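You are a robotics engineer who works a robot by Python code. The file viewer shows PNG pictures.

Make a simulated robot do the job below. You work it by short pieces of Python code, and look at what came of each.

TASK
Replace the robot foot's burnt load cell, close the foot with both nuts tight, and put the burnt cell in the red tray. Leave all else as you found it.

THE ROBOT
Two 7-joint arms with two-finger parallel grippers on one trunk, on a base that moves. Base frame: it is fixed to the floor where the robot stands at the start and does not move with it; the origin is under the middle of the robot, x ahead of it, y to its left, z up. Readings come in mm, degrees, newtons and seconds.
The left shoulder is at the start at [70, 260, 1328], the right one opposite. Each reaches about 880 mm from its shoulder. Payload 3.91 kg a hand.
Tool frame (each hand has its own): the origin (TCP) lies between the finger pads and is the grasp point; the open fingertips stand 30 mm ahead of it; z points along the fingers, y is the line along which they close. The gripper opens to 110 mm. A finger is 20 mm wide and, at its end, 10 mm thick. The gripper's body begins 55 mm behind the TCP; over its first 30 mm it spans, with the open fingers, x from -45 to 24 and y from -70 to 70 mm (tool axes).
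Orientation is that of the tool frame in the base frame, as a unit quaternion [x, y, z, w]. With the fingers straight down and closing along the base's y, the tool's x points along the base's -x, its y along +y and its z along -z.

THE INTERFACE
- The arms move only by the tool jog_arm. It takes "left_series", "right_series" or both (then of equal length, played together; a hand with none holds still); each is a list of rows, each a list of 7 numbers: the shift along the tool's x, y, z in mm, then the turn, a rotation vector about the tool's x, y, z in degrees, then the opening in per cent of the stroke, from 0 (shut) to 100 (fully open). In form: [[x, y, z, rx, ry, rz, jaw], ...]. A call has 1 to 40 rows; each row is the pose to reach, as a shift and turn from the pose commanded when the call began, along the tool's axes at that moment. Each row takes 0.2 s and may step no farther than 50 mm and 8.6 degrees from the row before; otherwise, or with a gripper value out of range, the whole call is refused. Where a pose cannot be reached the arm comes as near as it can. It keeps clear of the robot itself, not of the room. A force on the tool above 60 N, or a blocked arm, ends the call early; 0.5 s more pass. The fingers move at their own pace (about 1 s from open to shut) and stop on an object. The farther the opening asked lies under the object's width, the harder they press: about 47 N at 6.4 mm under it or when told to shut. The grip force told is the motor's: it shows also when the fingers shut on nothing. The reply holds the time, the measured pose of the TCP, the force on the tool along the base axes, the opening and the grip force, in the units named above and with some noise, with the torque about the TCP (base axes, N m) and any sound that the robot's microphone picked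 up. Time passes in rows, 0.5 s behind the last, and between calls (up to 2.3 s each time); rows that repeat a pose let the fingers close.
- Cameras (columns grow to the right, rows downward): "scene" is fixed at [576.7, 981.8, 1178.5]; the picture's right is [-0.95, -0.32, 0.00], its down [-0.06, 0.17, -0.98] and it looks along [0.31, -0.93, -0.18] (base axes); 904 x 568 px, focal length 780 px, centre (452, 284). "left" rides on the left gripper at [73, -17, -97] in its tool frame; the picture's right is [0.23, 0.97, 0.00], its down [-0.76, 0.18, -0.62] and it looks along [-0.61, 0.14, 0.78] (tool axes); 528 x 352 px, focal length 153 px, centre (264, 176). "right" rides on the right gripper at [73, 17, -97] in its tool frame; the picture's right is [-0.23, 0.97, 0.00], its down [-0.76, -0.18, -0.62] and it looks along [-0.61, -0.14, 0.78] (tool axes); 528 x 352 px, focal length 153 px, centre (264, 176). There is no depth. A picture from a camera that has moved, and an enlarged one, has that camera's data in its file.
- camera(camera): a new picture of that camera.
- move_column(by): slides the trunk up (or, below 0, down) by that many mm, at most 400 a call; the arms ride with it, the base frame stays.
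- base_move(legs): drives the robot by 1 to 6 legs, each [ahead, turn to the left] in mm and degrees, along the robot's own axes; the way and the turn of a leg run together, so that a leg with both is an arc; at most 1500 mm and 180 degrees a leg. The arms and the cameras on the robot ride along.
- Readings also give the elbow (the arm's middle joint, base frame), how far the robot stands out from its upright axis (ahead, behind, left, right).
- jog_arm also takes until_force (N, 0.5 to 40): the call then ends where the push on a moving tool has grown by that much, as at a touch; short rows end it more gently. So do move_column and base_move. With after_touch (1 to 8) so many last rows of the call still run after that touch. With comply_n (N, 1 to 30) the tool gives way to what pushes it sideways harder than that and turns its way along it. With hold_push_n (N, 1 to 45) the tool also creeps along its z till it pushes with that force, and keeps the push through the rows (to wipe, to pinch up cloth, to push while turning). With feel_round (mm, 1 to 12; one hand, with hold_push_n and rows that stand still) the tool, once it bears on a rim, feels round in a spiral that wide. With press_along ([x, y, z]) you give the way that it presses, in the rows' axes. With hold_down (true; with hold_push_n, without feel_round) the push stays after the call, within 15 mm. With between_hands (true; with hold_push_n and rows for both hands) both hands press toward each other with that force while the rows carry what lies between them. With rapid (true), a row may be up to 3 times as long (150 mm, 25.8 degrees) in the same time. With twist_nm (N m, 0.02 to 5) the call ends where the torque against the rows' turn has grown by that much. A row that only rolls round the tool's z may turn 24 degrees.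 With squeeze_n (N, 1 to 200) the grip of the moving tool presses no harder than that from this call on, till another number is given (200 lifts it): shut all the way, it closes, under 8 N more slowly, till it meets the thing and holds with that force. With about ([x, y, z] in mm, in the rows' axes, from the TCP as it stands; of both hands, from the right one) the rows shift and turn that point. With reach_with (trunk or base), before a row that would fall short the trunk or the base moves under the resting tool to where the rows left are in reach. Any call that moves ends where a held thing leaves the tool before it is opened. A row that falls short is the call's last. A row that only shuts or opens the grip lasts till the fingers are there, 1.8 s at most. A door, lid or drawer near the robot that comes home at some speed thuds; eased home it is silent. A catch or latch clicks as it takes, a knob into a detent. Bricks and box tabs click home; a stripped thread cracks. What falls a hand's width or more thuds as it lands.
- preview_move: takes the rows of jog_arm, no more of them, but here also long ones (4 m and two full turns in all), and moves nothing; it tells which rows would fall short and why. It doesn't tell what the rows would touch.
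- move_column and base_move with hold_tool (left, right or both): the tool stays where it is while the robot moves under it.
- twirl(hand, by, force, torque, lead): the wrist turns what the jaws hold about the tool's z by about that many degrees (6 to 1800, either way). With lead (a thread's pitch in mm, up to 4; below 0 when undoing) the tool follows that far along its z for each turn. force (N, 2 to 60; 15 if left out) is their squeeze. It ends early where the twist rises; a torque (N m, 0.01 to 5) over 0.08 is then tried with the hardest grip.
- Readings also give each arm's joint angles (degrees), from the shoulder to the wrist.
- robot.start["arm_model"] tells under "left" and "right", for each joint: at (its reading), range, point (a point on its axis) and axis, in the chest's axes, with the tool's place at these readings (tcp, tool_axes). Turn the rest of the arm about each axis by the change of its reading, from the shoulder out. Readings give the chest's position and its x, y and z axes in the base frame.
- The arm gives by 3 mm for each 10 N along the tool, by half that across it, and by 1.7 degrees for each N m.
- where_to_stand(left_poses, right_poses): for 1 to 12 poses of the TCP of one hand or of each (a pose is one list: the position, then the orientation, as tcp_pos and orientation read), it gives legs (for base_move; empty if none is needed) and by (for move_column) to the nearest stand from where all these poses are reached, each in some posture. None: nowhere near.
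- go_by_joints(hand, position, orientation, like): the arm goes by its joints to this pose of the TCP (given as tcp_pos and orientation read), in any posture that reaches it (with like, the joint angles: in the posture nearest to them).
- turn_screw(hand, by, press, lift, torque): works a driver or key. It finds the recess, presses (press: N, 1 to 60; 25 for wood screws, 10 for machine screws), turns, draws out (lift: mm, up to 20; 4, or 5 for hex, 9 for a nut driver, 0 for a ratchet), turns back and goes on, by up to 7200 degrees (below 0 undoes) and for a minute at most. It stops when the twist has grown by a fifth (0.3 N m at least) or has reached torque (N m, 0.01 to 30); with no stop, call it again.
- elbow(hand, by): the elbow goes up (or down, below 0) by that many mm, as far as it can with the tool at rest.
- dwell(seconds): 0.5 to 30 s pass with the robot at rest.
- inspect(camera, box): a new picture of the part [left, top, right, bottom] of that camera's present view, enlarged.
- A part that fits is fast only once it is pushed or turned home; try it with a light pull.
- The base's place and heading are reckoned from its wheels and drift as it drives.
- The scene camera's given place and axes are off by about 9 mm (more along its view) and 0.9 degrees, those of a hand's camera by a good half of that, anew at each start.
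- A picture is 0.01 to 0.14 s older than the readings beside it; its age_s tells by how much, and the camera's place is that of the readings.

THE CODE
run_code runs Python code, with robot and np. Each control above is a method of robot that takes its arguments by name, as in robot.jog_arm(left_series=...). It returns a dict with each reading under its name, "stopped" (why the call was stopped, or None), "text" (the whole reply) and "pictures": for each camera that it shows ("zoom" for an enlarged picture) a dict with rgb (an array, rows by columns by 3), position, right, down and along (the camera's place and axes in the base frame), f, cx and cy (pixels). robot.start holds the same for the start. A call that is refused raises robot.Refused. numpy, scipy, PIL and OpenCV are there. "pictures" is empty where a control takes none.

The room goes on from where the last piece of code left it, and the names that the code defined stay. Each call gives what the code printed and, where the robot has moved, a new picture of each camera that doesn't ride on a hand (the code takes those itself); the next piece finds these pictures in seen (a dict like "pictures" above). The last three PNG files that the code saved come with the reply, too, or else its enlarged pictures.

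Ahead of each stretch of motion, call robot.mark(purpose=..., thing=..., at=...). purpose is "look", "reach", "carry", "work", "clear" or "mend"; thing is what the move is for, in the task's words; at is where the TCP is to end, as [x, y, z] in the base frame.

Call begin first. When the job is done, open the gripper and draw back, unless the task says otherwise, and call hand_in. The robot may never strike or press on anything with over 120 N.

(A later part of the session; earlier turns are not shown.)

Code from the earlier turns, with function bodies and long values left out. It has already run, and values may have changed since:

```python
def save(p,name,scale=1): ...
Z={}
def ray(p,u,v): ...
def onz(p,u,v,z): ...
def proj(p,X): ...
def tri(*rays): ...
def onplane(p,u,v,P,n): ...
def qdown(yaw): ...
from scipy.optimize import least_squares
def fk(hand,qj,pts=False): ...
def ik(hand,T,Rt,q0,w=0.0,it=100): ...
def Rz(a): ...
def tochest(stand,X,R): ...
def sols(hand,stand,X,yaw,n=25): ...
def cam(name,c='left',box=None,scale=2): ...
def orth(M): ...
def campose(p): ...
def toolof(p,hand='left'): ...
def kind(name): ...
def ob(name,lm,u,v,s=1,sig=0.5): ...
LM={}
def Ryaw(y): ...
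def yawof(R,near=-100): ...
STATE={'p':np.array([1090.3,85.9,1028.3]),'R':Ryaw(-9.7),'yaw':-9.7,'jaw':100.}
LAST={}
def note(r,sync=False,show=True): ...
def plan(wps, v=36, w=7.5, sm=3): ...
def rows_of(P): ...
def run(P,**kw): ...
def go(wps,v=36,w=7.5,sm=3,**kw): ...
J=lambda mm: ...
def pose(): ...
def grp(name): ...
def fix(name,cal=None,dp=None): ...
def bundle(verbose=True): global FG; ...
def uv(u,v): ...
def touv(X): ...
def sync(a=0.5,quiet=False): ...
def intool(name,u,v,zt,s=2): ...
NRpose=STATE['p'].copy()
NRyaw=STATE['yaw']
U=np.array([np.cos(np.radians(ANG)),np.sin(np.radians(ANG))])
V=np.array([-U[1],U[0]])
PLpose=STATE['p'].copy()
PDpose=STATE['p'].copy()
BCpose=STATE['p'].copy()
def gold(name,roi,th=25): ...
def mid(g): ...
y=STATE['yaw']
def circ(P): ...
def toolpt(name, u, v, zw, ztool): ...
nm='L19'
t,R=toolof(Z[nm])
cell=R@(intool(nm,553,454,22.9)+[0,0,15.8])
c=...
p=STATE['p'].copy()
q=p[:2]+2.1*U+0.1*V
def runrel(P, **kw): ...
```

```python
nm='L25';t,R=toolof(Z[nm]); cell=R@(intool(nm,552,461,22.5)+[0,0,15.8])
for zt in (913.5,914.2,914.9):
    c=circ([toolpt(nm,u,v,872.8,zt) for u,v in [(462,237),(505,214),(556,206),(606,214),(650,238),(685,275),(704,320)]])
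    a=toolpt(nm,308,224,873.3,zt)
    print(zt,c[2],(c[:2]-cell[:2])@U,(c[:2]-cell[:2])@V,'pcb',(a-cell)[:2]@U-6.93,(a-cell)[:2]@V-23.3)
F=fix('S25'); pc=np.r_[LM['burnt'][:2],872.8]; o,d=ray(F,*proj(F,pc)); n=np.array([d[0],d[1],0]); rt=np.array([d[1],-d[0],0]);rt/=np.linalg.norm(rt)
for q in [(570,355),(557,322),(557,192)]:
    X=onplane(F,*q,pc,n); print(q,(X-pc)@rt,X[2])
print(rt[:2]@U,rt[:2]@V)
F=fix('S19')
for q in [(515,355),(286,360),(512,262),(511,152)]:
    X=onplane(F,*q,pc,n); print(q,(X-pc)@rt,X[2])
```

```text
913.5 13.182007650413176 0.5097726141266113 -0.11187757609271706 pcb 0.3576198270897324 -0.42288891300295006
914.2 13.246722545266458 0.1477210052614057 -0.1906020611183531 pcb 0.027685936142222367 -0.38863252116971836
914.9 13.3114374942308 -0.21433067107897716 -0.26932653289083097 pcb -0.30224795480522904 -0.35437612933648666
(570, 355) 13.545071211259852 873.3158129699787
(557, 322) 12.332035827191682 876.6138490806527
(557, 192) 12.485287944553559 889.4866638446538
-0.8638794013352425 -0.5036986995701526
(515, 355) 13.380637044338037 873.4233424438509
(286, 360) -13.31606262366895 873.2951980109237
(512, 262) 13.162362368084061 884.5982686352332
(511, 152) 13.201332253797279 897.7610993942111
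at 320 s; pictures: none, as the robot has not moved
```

```python
p=STATE['p'].copy(); q=p[:2]-0.55*U-0.3*V
r=runrel([(*q,z,0) for z in (912.6,911.4,910,908.5,907,905.5,904,902.5,901)],until_force=4); sync(0.5)
r=cam('L26',box=[215,118,305,178])
r=cam('S26','scene',box=[400,320,440,345],scale=1)
```

```text
t 321.3 tcp [ 990.5 -113.8  909.8] yaw -189.9 tilt [ 0.34 -0.03] F [0.8, 0.3, 0.6] T [0.02, 0.03, 0.0] w 24.6 gf 17.7 j [81.3, -1.0, -109.7, 84.8, -69.8, -7.3, -4.2] stop stopped in row 5 (left hand): the force on the tool changed by as much as was asked; the commanded pose now lies on the row's line, as far along as the tool got cmd [ 990.5 -113.8  909.8]
    ["left joints allow a turn about the tool's z of: [180.0, -180.0]", "stopped in row 5 (left hand): the force on the tool changed by as much as was asked; the commanded pose now lies on the row's line, as far along as the tool got"]
meas [ 989.77 -113.79  909.87] tilt [ 0.31 -0.03] -> state [ 990.14 -113.8   909.83] yaw -189.89
at 321 s; pictures: scene, L26.png, S26.png
```

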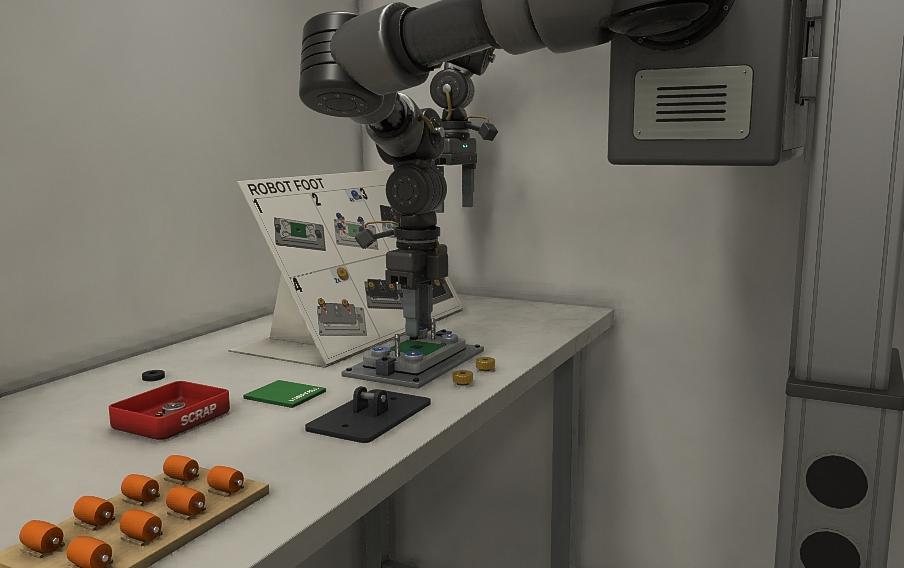

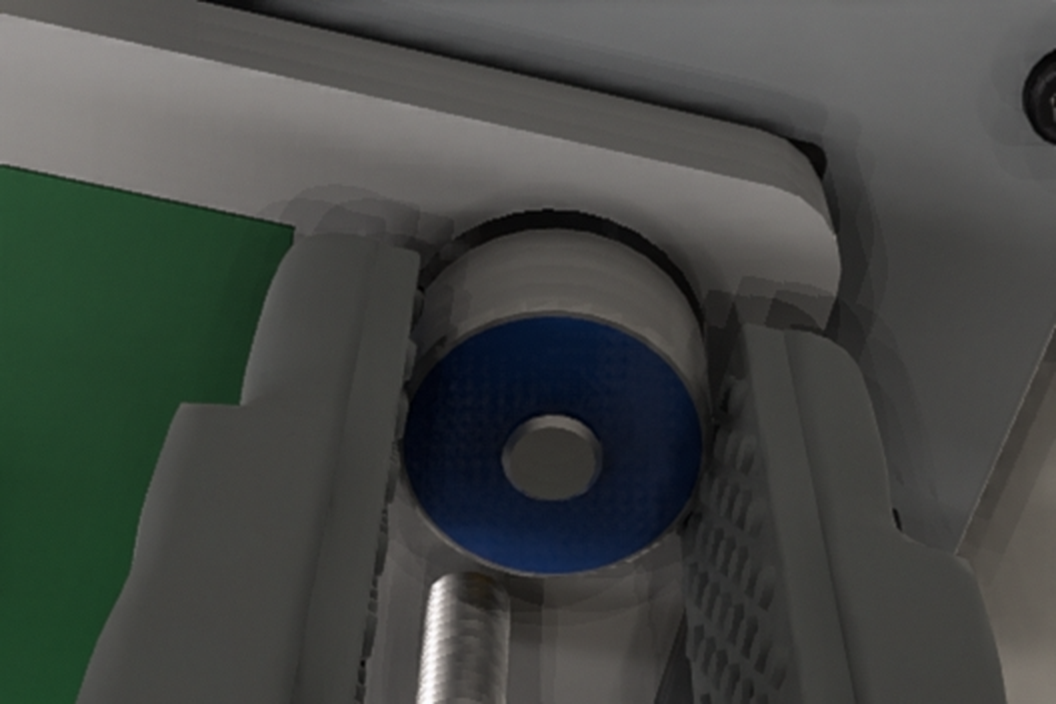

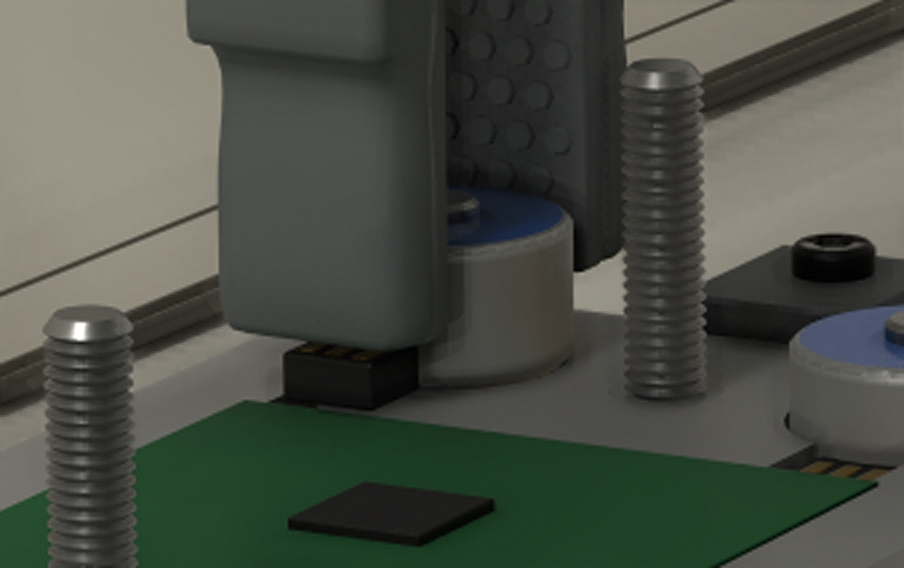

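```python
nm='L26';t,R=toolof(Z[nm]); cell=R@(intool(nm,552,461,22.5)+[0,0,15.8])
c=circ([toolpt(nm,u,v,872.8,911.1) for u,v in [(420,275),(456,239),(500,216),(550,209),(600,216),(645,240),(680,277),(698,310)]])
d=c[:2]-cell[:2]; print(c[2],d@U,d@V)
F=fix('S26'); print((onplane(F,574,355,pc,n)-pc)@rt-12.98)
p=STATE['p'].copy(); q=p[:2]+0.95*U+0.2*V
robot.mark(purpose='work',thing='new load cell',at=[q[0],q[1],904.5])
r=runrel([(*(p[:2]+0.6*(q-p[:2])),p[2],0),(*q,p[2]-0.2,0),(*q,p[2]-0.8,0)]+[(*q,p[2]-dz,0) for dz in (1.6,2.8,4,5.2,6.4,7.6,8.8)],until_force=6); sync(0.5)
r=cam('L27',box=[215,118,305,178])
r=cam('S27','scene',box=[400,320,440,345],scale=1)
```

```text
13.223960073438487 1.1743020516927833 0.5152236704168353
0.9503373253790812
t 323.7 tcp [ 989.7 -113.8  904.4] yaw -189.9 tilt [ 0.33 -0.14] F [-0.3, 0.5, 0.0] T [0.0, 0.01, 0.02] w 24.6 gf 18.1 j [80.7, -1.0, -110.0, 84.0, -69.2, -7.6, -5.0] stop stopped in row 9 (left hand): the force on the tool changed by as much as was asked; the commanded pose now lies on the row's line, as far along as the tool got cmd [ 989.7 -113.8  904.4]
    ["left joints allow a turn about the tool's z of: [180.0, -180.0]", "stopped in row 9 (left hand): the force on the tool changed by as much as was asked; the commanded pose now lies on the row's line, as far along as the tool got"]
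meas [ 990.45 -113.61  904.09] tilt [ 0.29 -0.1 ] -> state [ 990.07 -113.7   904.24] yaw -189.87
at 324 s; pictures: scene, L27.png, S27.png
```

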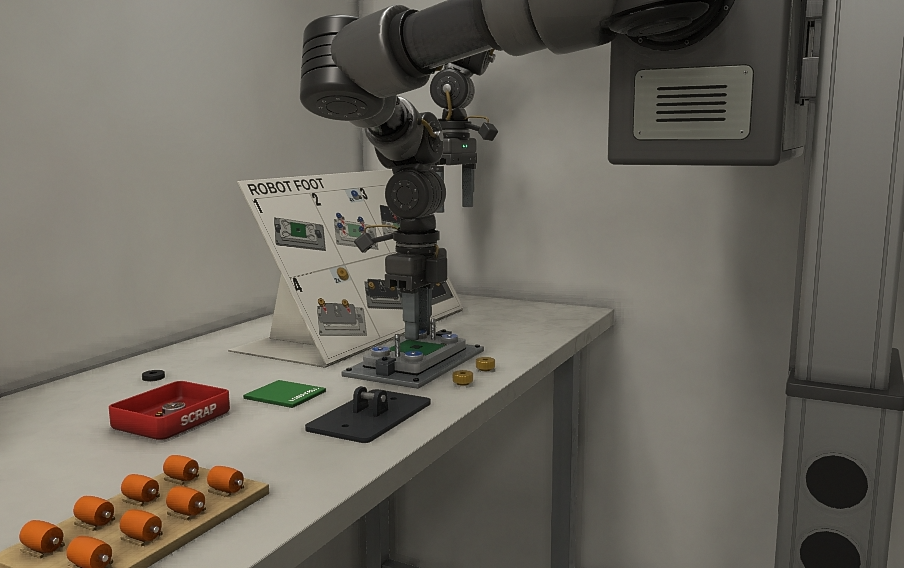

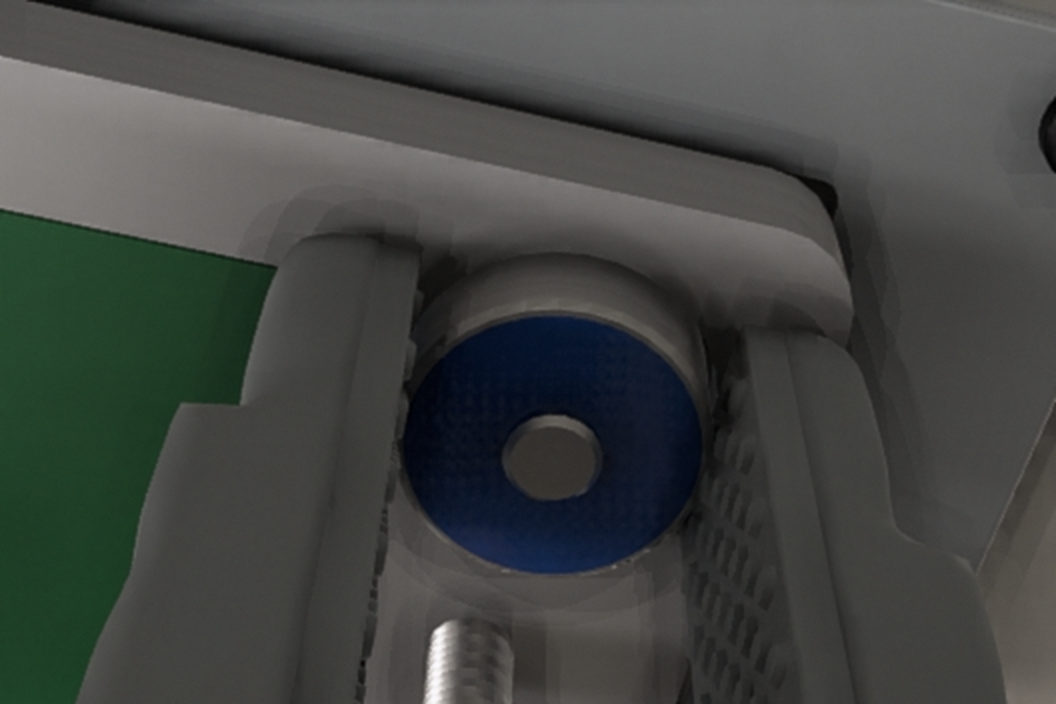

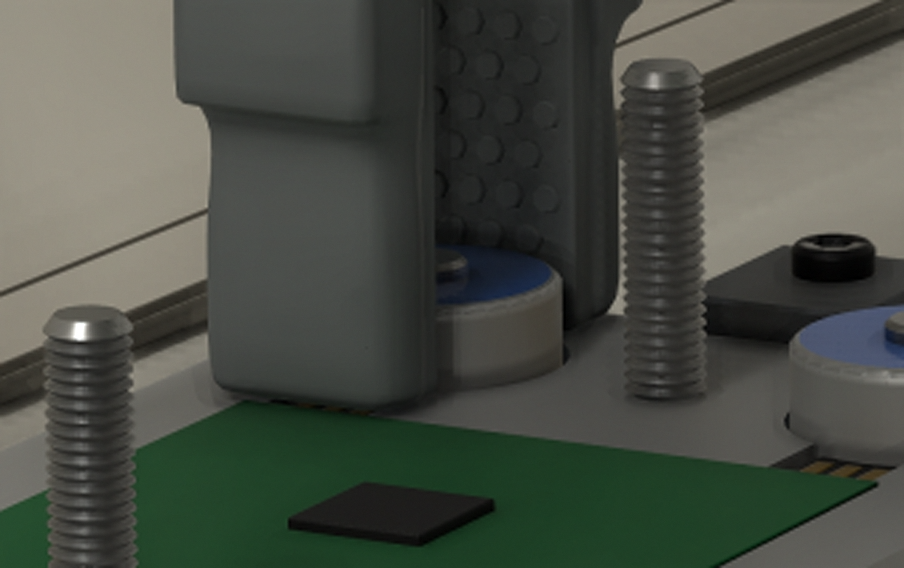

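```python
p=STATE['p'].copy()
robot.mark(purpose='clear',thing='new load cell',at=[p[0],p[1],945])
r=runrel([(*p,J(35))])
r=go([(p[0],p[1],945,-189.9,J(38),18)]); sync()
r=cam('L28',box=[205,100,325,180])
r=cam('S28','scene',box=[360,305,470,374],scale=1.5)
```

```text
t 324.2 tcp [ 990.  -113.8  904.2] yaw -189.9 tilt [ 0.33 -0.14] F [0.1, 0.3, -0.2] T [0.0, 0.0, -0.01] w 34.7 gf 0.0 j [80.7, -1.0, -110.0, 83.9, -69.2, -7.6, -5.0] stop None cmd [ 990.07 -113.7   904.24]
    ['left_mean force: [0.07, -0.09, 0.14]', 'right_mean force: [0.14, -0.08, -0.01]', "left joints allow a turn about the tool's z of: [180.0, -180.0]"]
t 325.9 tcp [ 990.8 -112.7  945.2] yaw -189.9 tilt [0.01 0.11] F [-0.6, 0.1, 0.1] T [0.0, 0.01, -0.02] w 37.9 gf 0.3 j [87.1, -0.9, -110.6, 88.8, -69.5, -2.4, -0.5] stop None cmd [ 990.07 -113.7   945.  ]
    ["left joints allow a turn about the tool's z of: [190.0, -170.0]"]
meas [ 991.68 -113.24  945.07] tilt [-0.06  0.19] -> state [ 990.88 -113.47  945.03] yaw -189.89
at 326 s; pictures: scene, L28.png, S28.png
```

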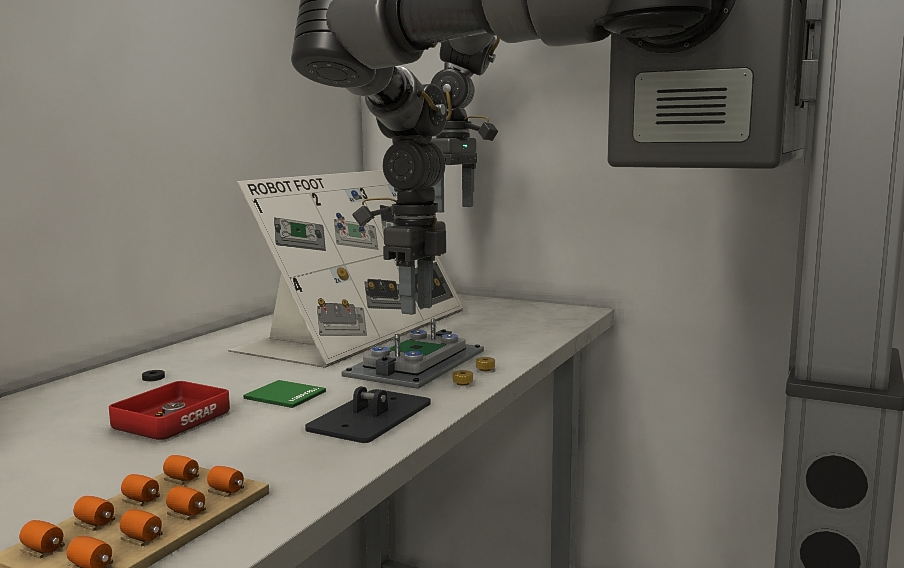

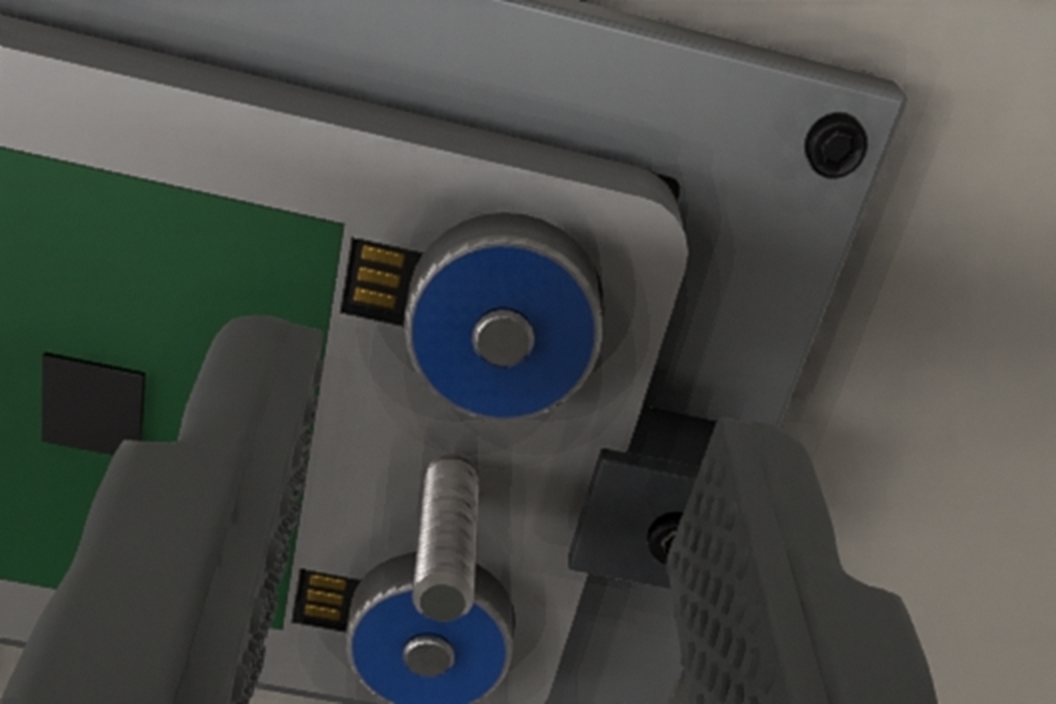

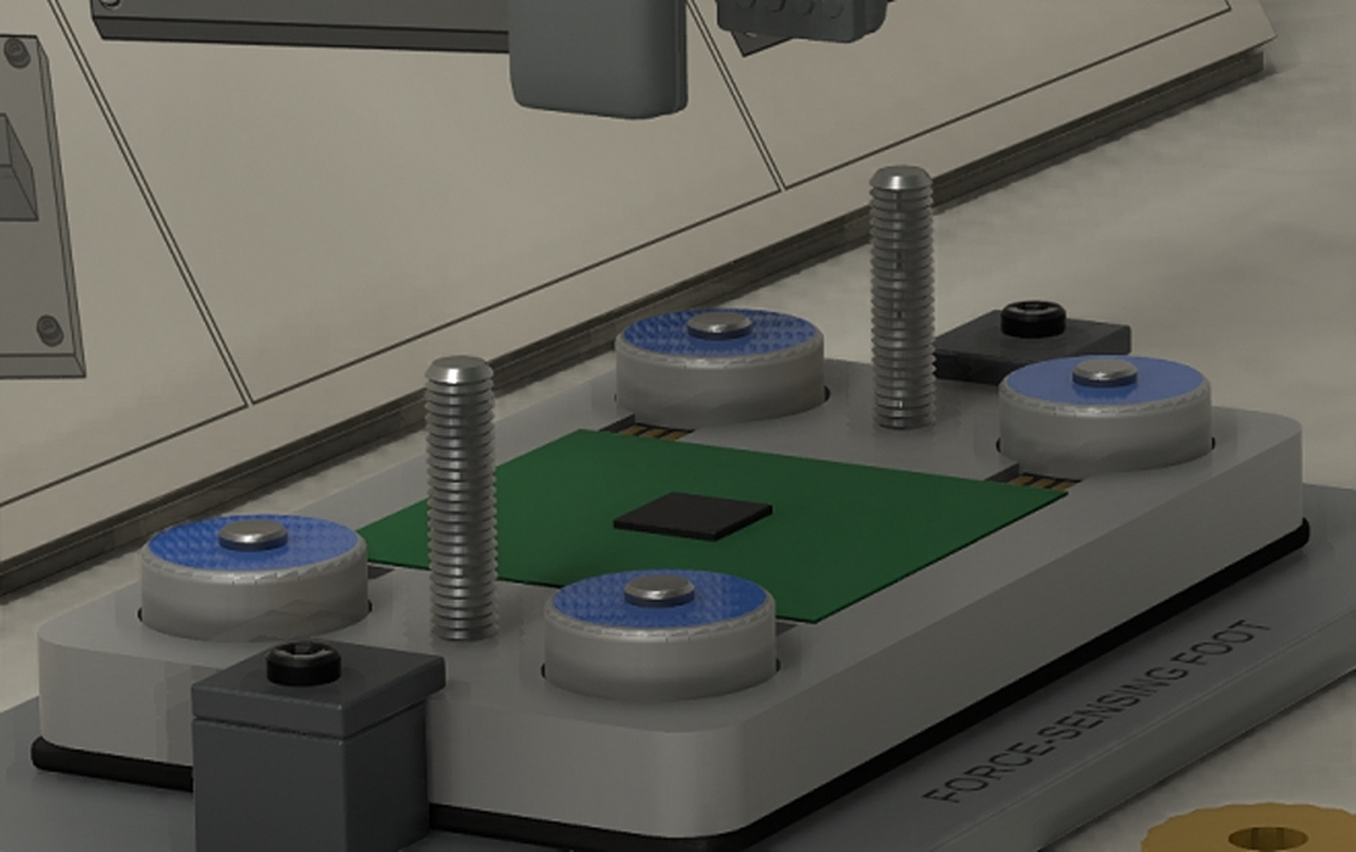

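```python
robot.mark(purpose='reach',thing="foot's top plate",at=[PDpose[0],PDpose[1],890])
r=go([(*uv(15,0),956,-175,J(42)),(*uv(-50,185),950,-108,J(52)),(PDpose[0],PDpose[1],925,-100.15,J(54)),(PDpose[0],PDpose[1],889.8,-100.15,J(54),15)]); sync()
r=cam('L29',box=[195,75,345,205])
```

```text
t 329.7 tcp [950.2 167.1 890.6] yaw -100.4 tilt [-0.48  0.04] F [-0.1, 0.0, -0.2] T [0.0, -0.04, -0.03] w 53.7 gf 0.1 j [80.2, 41.2, -117.0, 119.0, -63.3, -21.7, 73.5] stop None cmd [947.98 167.37 889.8 ]
    ["left joints allow a turn about the tool's z of: [250.0, -100.0]"]
meas [950.1  167.21 891.06] tilt [-0.52 -0.04] -> state [949.04 167.29 890.43] yaw -100.25
at 330 s; pictures: scene, L29.png
```

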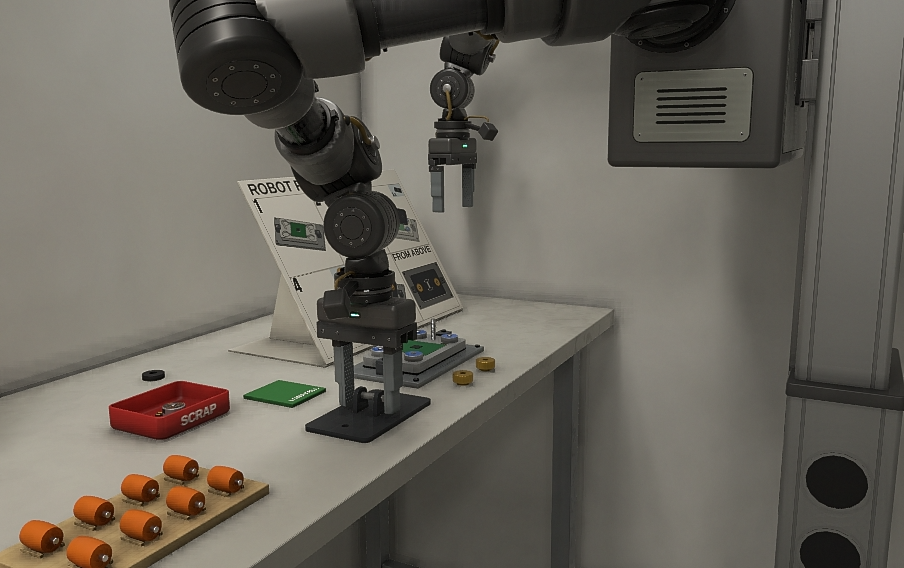

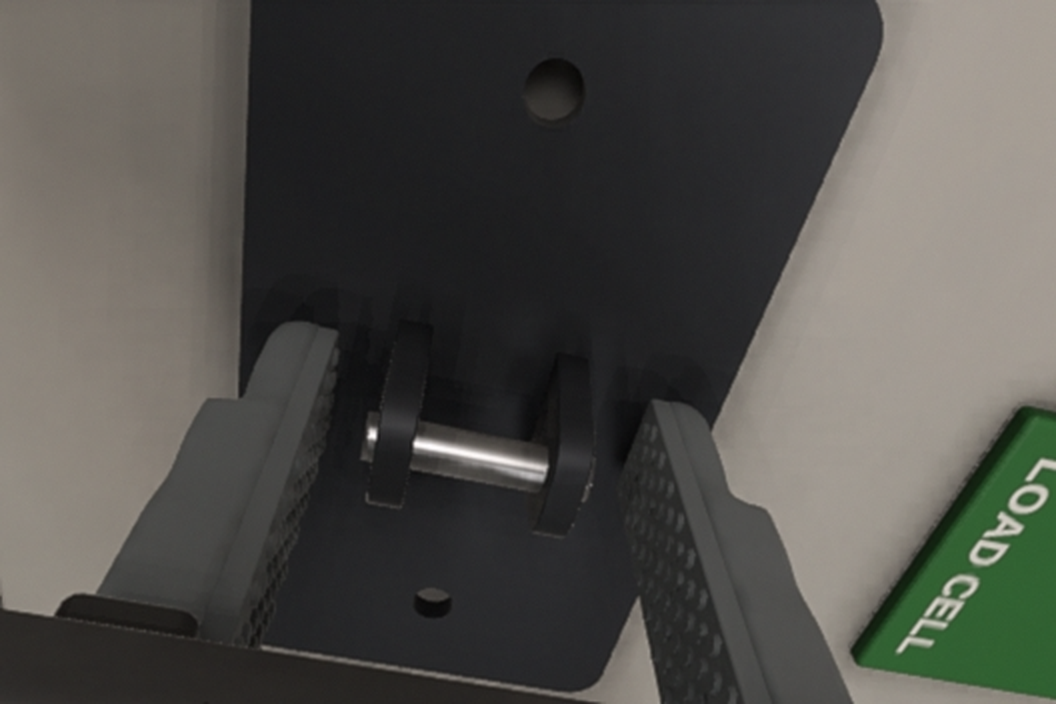

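```python
p=STATE['p'].copy(); q=p[:2]-1.1*U
r=run(np.array([[*q,p[2]-0.4,-100.2,J(46)]]+[[*q,p[2]-0.4,-100.2,0]]*3),squeeze_n=200); sync()
r=cam('L30',box=[195,75,345,205])
robot.mark(purpose='carry',thing="foot's top plate",at=[PLpose[0],PLpose[1],924.5])
if 35<LAST['r']['left_grip_width']<39:
    p=STATE['p']
    r=go([(p[0],p[1],925,-100.15,0,20),(*uv(-52,185),964,-100.15,0),(*uv(0,5),964,-100.15,0),(PLpose[0],PLpose[1],951,-100.15,0,8)]); sync()
    r=cam('L31',box=[195,75,345,205])
    r=cam('L31h',box=[245,68,320,118])
    r=cam('S31','scene',box=[360,305,470,374],scale=1.5)
```

```text
t 330.8 tcp [948.  166.5 890.2] yaw -100.4 tilt [-0.07  0.09] F [-0.8, 0.9, -0.4] T [-0.07, -0.01, 0.0] w 37.4 gf 46.6 j [80.1, 41.3, -117.1, 119.4, -63.4, -22.3, 73.9] stop None cmd [947.96 167.48 890.03]
    ['left_mean force: [-0.2, 0.37, 0.4]', 'right_mean force: [0.36, 0.26, -0.1]', "left joints allow a turn about the tool's z of: [250.0, -100.0]"]
meas [948.21 167.36 889.99] tilt [-0.12  0.13] -> state [948.08 167.42 890.01] yaw -100.26
t 333.7 tcp [971.2 -54.9 950.7] yaw -100.3 tilt [-0.15  0.18] F [0.9, 0.1, -0.8] T [-0.03, -0.03, 0.02] w 37.4 gf 46.5 j [88.3, 7.0, -112.3, 102.9, -68.4, -6.5, 94.3] stop None cmd [972.09 -55.66 951.  ]
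    ["left joints allow a turn about the tool's z of: [280.0, -80.0]"]
meas [971.74 -55.24 950.68] tilt [-0.14  0.14] -> state [971.92 -55.45 950.84] yaw -100.24
at 334 s; pictures: scene, L31.png, L31h.png, S31.png
```

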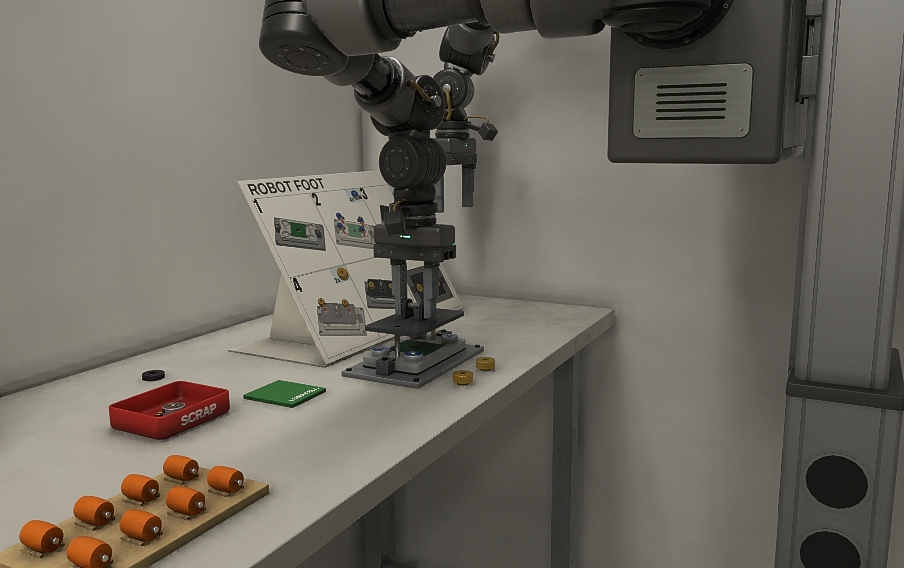

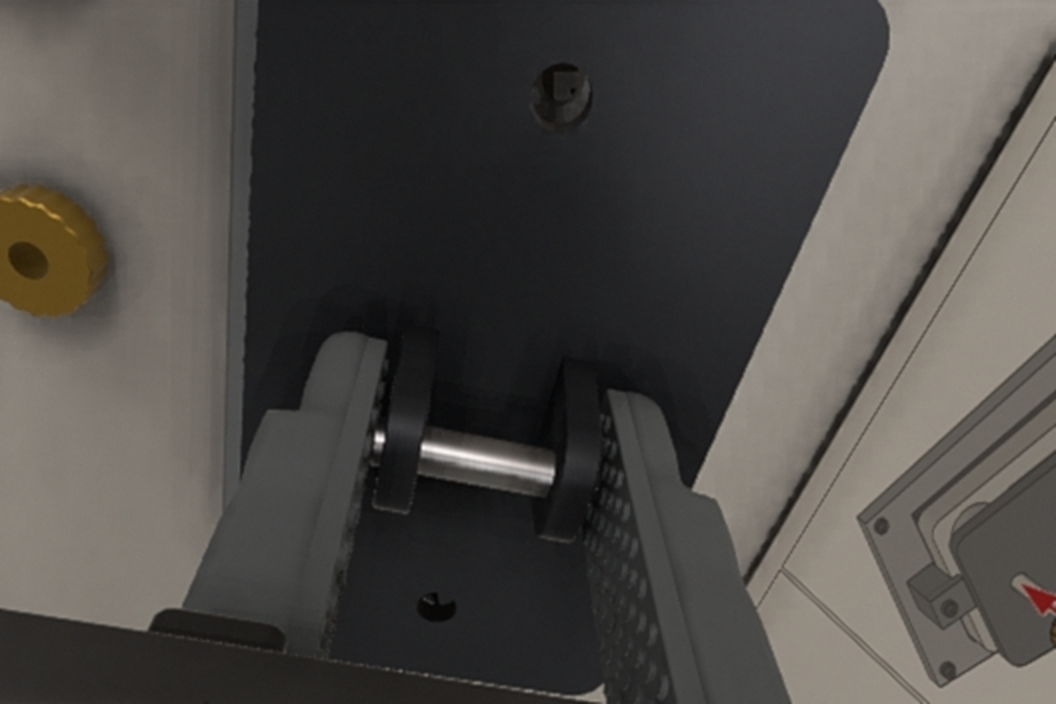

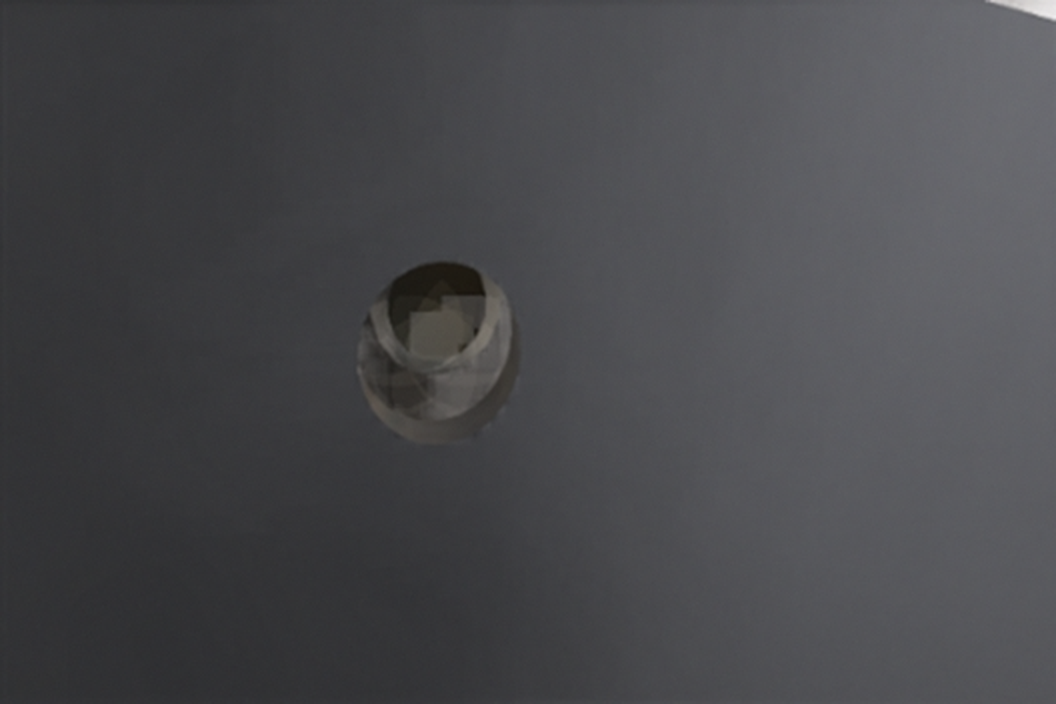

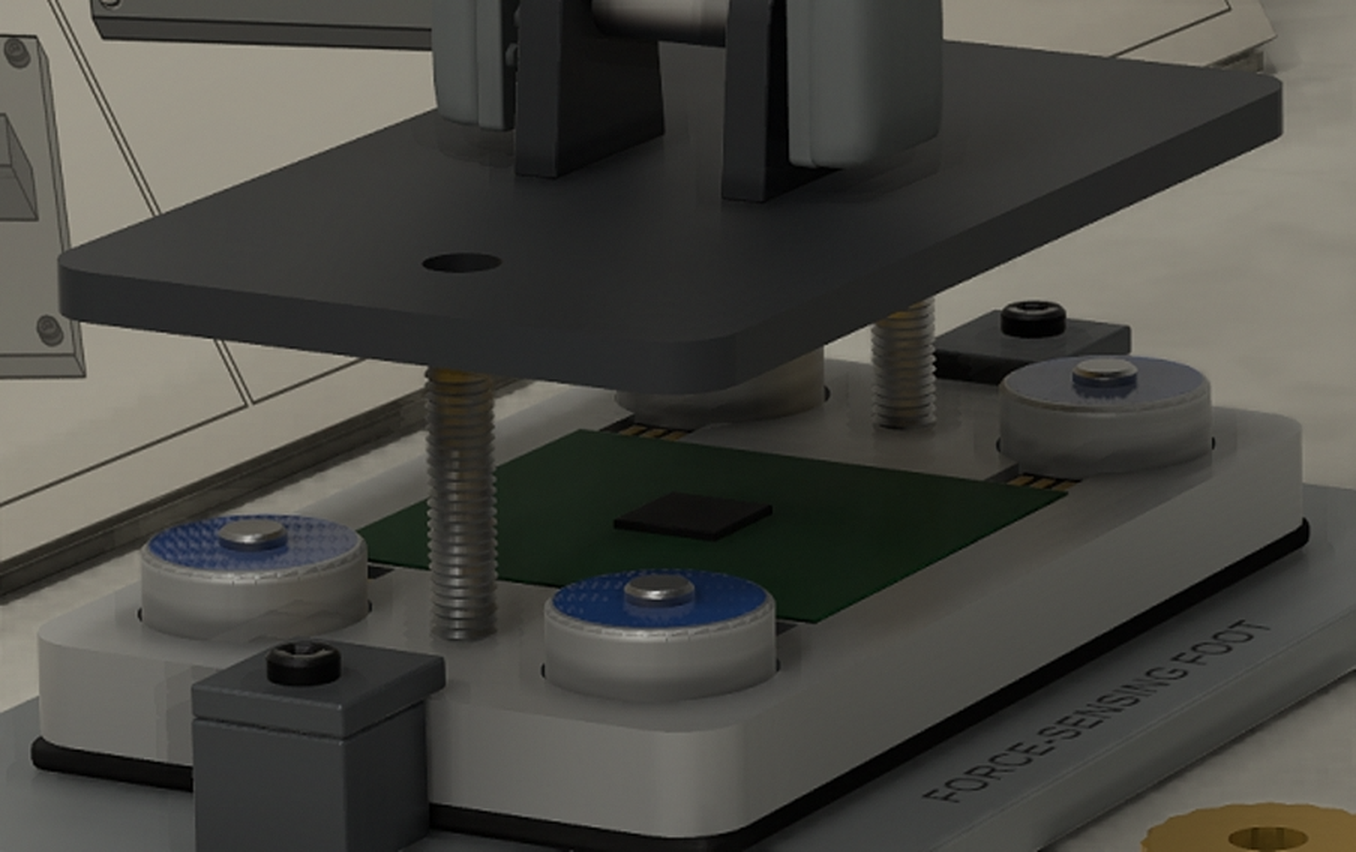

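```python
h=intool('L31h',439,352,35.0); s=intool('L31h',438,309,46.1); h2=intool('L31',437,607,35.0)
print(h,s,s-h,h2,'before',intool('L14',562,90,35),intool('L14',437,604,35))
t,R=STATE['p'],STATE['R']
print('holes',touv(t+R@h),touv(t+R@h2),'studs',touv(LM['studL']),touv(LM['studR']))
F=fix('S31'); pc=LM['studL']; o,d=ray(F,*proj(F,pc)); n=np.array([d[0],d[1],0]); rt=np.array([d[1],-d[0],0]);rt/=np.linalg.norm(rt)
X=onplane(F,462/1.5,262/1.5,pc,n); print((X-pc)@rt,X[2], (onplane(F,459/1.5,364/1.5,pc,n)-pc)@rt, rt[:2]@U,rt[:2]@V)
```

```text
[51.56 -0.57 35.  ] [52.02 -0.03 46.1 ] [ 0.46  0.54 11.1 ] [-53.18   0.46  35.  ] before [52.52 -0.78 35.  ] [-52.28   0.3   35.  ]
holes [-0.95 51.84] [ -0.54 -52.91] studs [-0.33 52.07] [ -0.2  -51.84]
0.6035412636743287 916.8249332462156 0.04025991741910541 -0.849397677755778 -0.527753337292235
at 334 s; pictures: none, as the robot has not moved
```

```python
p=STATE['p'].copy(); q=p[:2]+0.4*U+0.45*V
r=runrel([(*q,z,0) for z in (949,947,945,943,941,938,934,930,927,925,923,921.5,920)],until_force=7); sync(0.5)
r=cam('L32',box=[195,75,345,205])
r=cam('S32','scene',box=[335,280,485,380],scale=1.5)
```

```text
t 337.0 tcp [974.2 -56.3 923.4] yaw -100.3 tilt [-0.15  0.18] F [0.2, 0.4, -1.2] T [0.01, 0.02, -0.01] w 37.4 gf 47.1 j [85.2, 6.7, -113.7, 99.8, -66.8, -8.6, 91.6] stop stopped in row 13 (left hand): the force on the tool changed by as much as was asked; the commanded pose now lies on the row's line, as far along as the tool got cmd [974.2 -56.3 923.4]
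    ["left joints allow a turn about the tool's z of: [270.0, -80.0]", "stopped in row 13 (left hand): the force on the tool changed by as much as was asked; the commanded pose now lies on the row's line, as far along as the tool got"]
meas [974.27 -55.71 923.54] tilt [-0.14  0.13] -> state [974.23 -56.   923.47] yaw -100.32
at 337 s; pictures: scene, L32.png, S32.png
```

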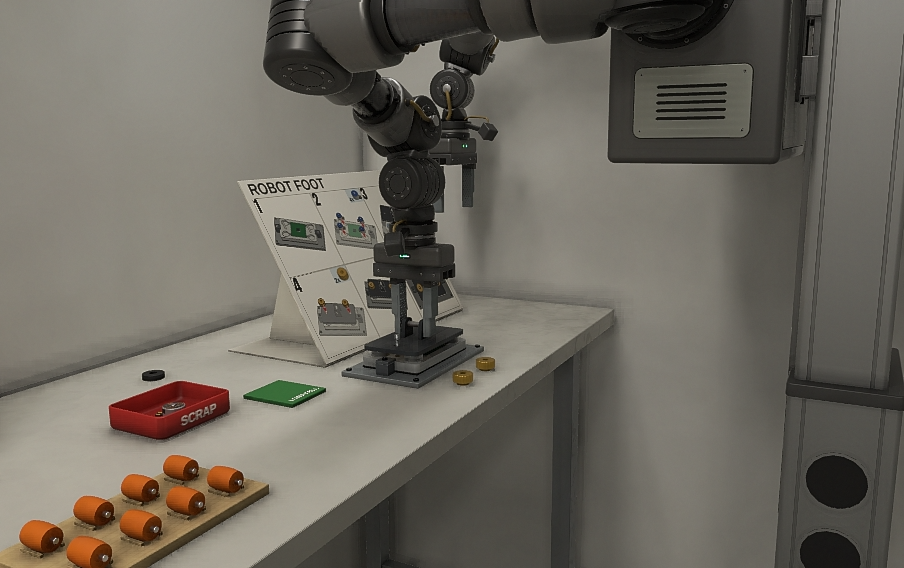

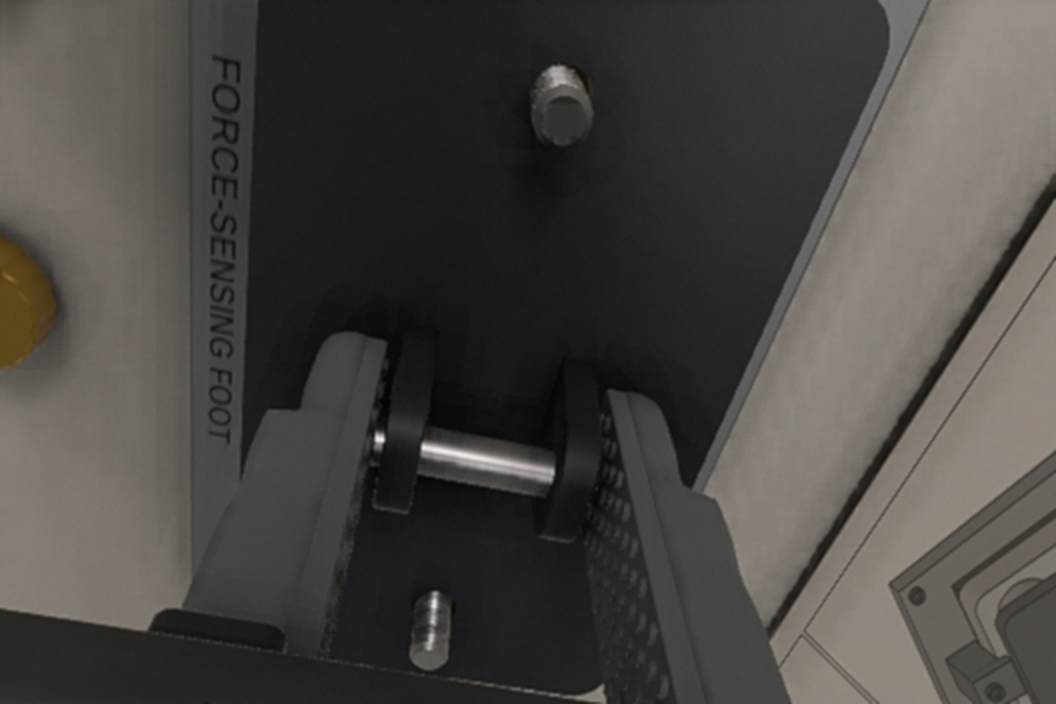

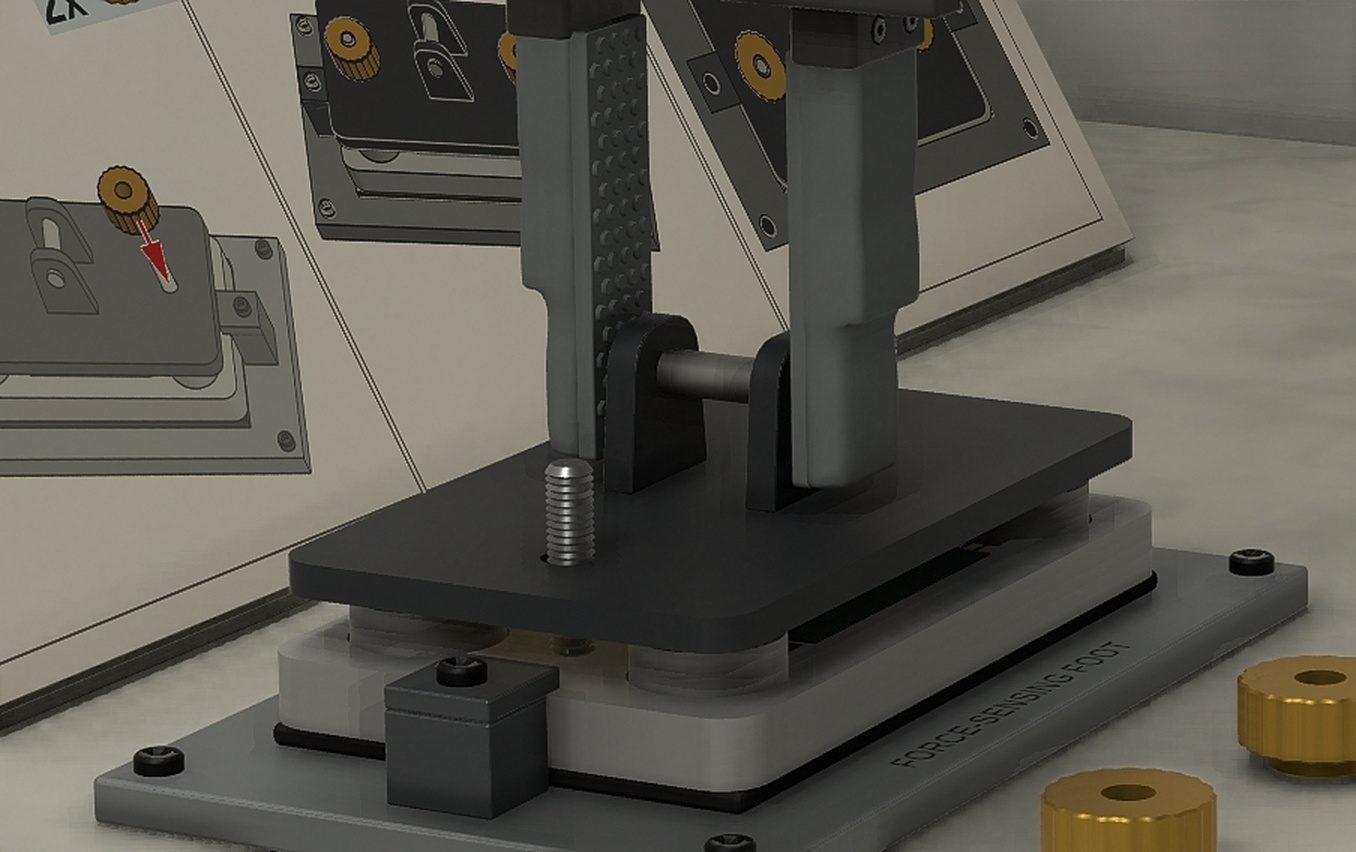

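```python
p=STATE['p'].copy(); y=STATE['yaw']
robot.mark(purpose='clear',thing="foot's top plate",at=[p[0],p[1],958])
r=runrel([(*p,J(50))])
NRc=NRpose[:2]+(Ryaw(NRyaw)@[-0.87,0,0])[:2]
robot.mark(purpose='reach',thing='right nut',at=[NRc[0],NRc[1],883])
r=go([(p[0],p[1],962,y,J(50),20),(*uv(-80,-11),958,-100,J(44)),(NRc[0],NRc[1],925,-100,J(40)),(NRc[0],NRc[1],882.6,-100,J(40),16)]); sync()
r=cam('L33',box=[210,125,320,200])
```

```text
t 337.7 tcp [972.3 -55.5 924. ] yaw -100.3 tilt [-0.15  0.18] F [-0.3, 0.9, 0.6] T [0.05, 0.0, 0.0] w 50.2 gf 0.0 j [85.2, 6.7, -113.7, 99.8, -66.9, -8.6, 91.7] stop None cmd [974.23 -56.   923.47]
    ['left_mean force: [0.21, -0.1, -0.48]', 'right_mean force: [-0.18, 0.14, -0.46]', "left joints allow a turn about the tool's z of: [270.0, -80.0]"]
t 340.5 tcp [865.7 -53.4 882.9] yaw -100.0 tilt [-0.16  0.01] F [-0.2, -0.4, 0.5] T [0.01, 0.04, 0.0] w 40.5 gf 0.1 j [78.4, 0.6, -118.7, 111.5, -67.0, -21.1, 109.2] stop None cmd [866.33 -54.12 882.6 ]
    ["left joints allow a turn about the tool's z of: [290.0, -60.0]"]
meas [865.86 -53.56 882.35] tilt [-0.11  0.04] -> state [866.1  -53.84 882.48] yaw -99.98
at 341 s; pictures: scene, L33.png
```

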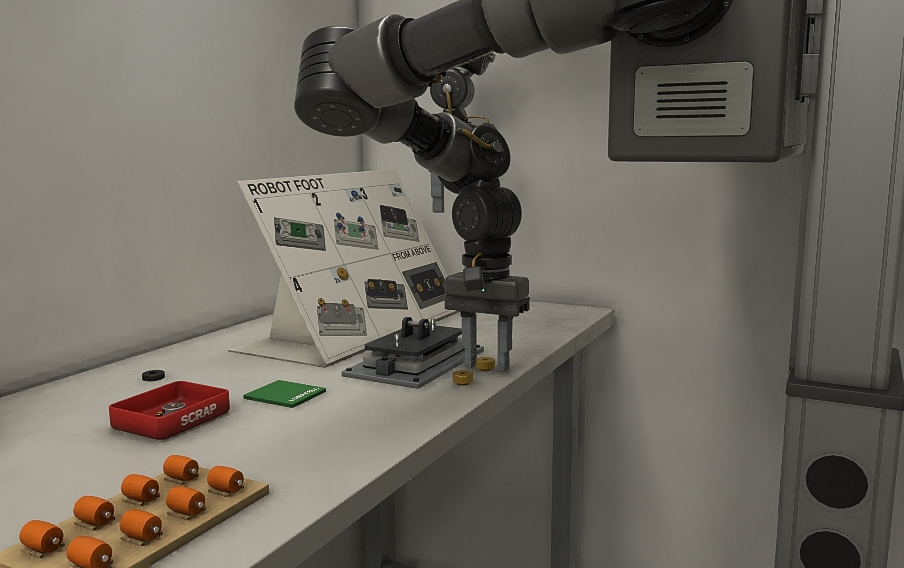

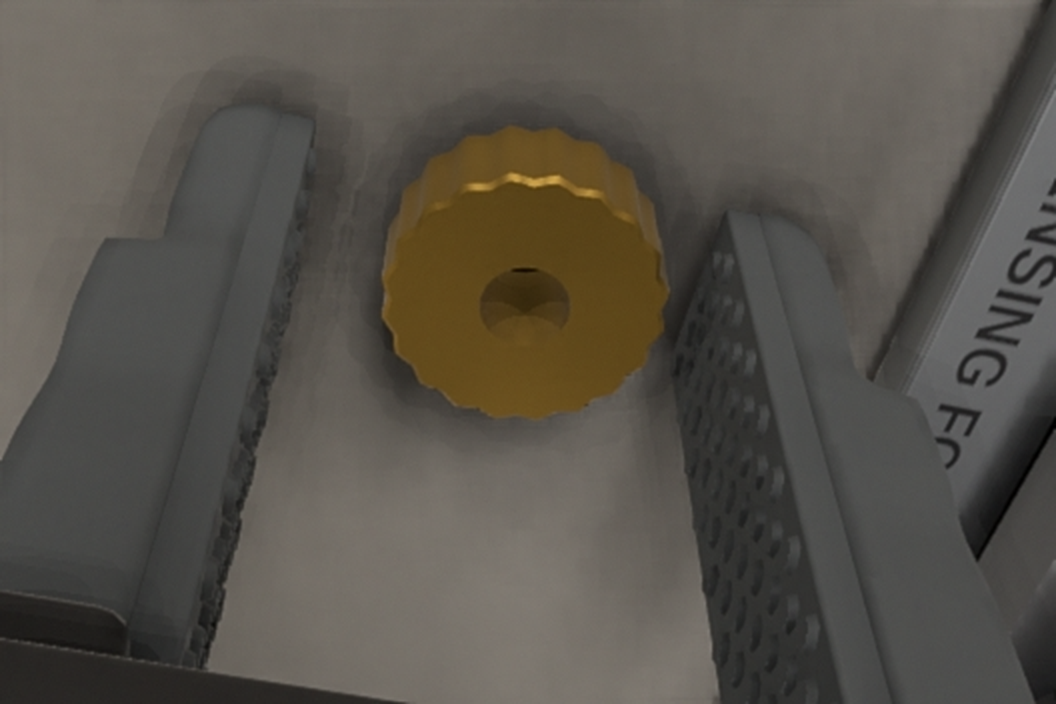

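```python
p=STATE['p'].copy(); o=intool('L33',525,306,p[2]-863.5); print(o)
q=p+STATE['R']@np.array([o[0],o[1],0])*0.8
r=run(np.array([[*q,-100,J(36)]]+[[*q,-100,0]]*4),squeeze_n=20); sync()
r=cam('L34',box=[210,125,320,200])
SRc=np.array([963.4,-106.9])
robot.mark(purpose='carry',thing='right nut',at=[SRc[0],SRc[1],927])
if 24<LAST['r']['left_grip_width']<29:
    p=STATE['p']
    r=go([(p[0],p[1],905,-100,0,20),(*uv(-72,-32),952,-90,0),(SRc[0],SRc[1],952,-75,0),(SRc[0],SRc[1],941.5,-72,0,8)]); sync()
    r=cam('L35',box=[210,125,320,200])
    r=cam('S35','scene',box=[410,295,460,335],scale=1)
```

```text
[ 0.51  2.03 18.98]
t 342.4 tcp [865.5 -53.9 882.3] yaw -100.0 tilt [ 0.38 -0.28] F [-0.5, -0.6, 0.3] T [0.01, 0.01, 0.01] w 26.6 gf 17.5 j [78.3, 0.8, -118.8, 111.6, -66.9, -21.7, 109.2] stop None cmd [867.77 -53.72 882.48]
    ['left_mean force: [-0.04, -0.03, 0.59]', 'right_mean force: [0.31, 0.24, -0.1]', "left joints allow a turn about the tool's z of: [290.0, -60.0]"]
meas [866.63 -53.93 881.93] tilt [ 0.36 -0.26] -> state [867.2  -53.82 882.2 ] yaw -99.95
t 344.7 tcp [ 961.8 -106.3  941.3] yaw -72.2 tilt [0.07 0.09] F [-0.8, -0.2, -1.2] T [-0.03, -0.04, -0.01] w 26.6 gf 17.8 j [85.7, -0.3, -110.2, 95.2, -70.4, -6.1, 122.7] stop None cmd [ 963.4 -106.9  941.5]
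    ["left joints allow a turn about the tool's z of: [310.0, -50.0]"]
meas [ 962.1  -106.26  941.41] tilt [-0.02  0.09] -> state [ 962.75 -106.58  941.46] yaw -72.08
at 345 s; pictures: scene, L34.png, L35.png, S35.png
```

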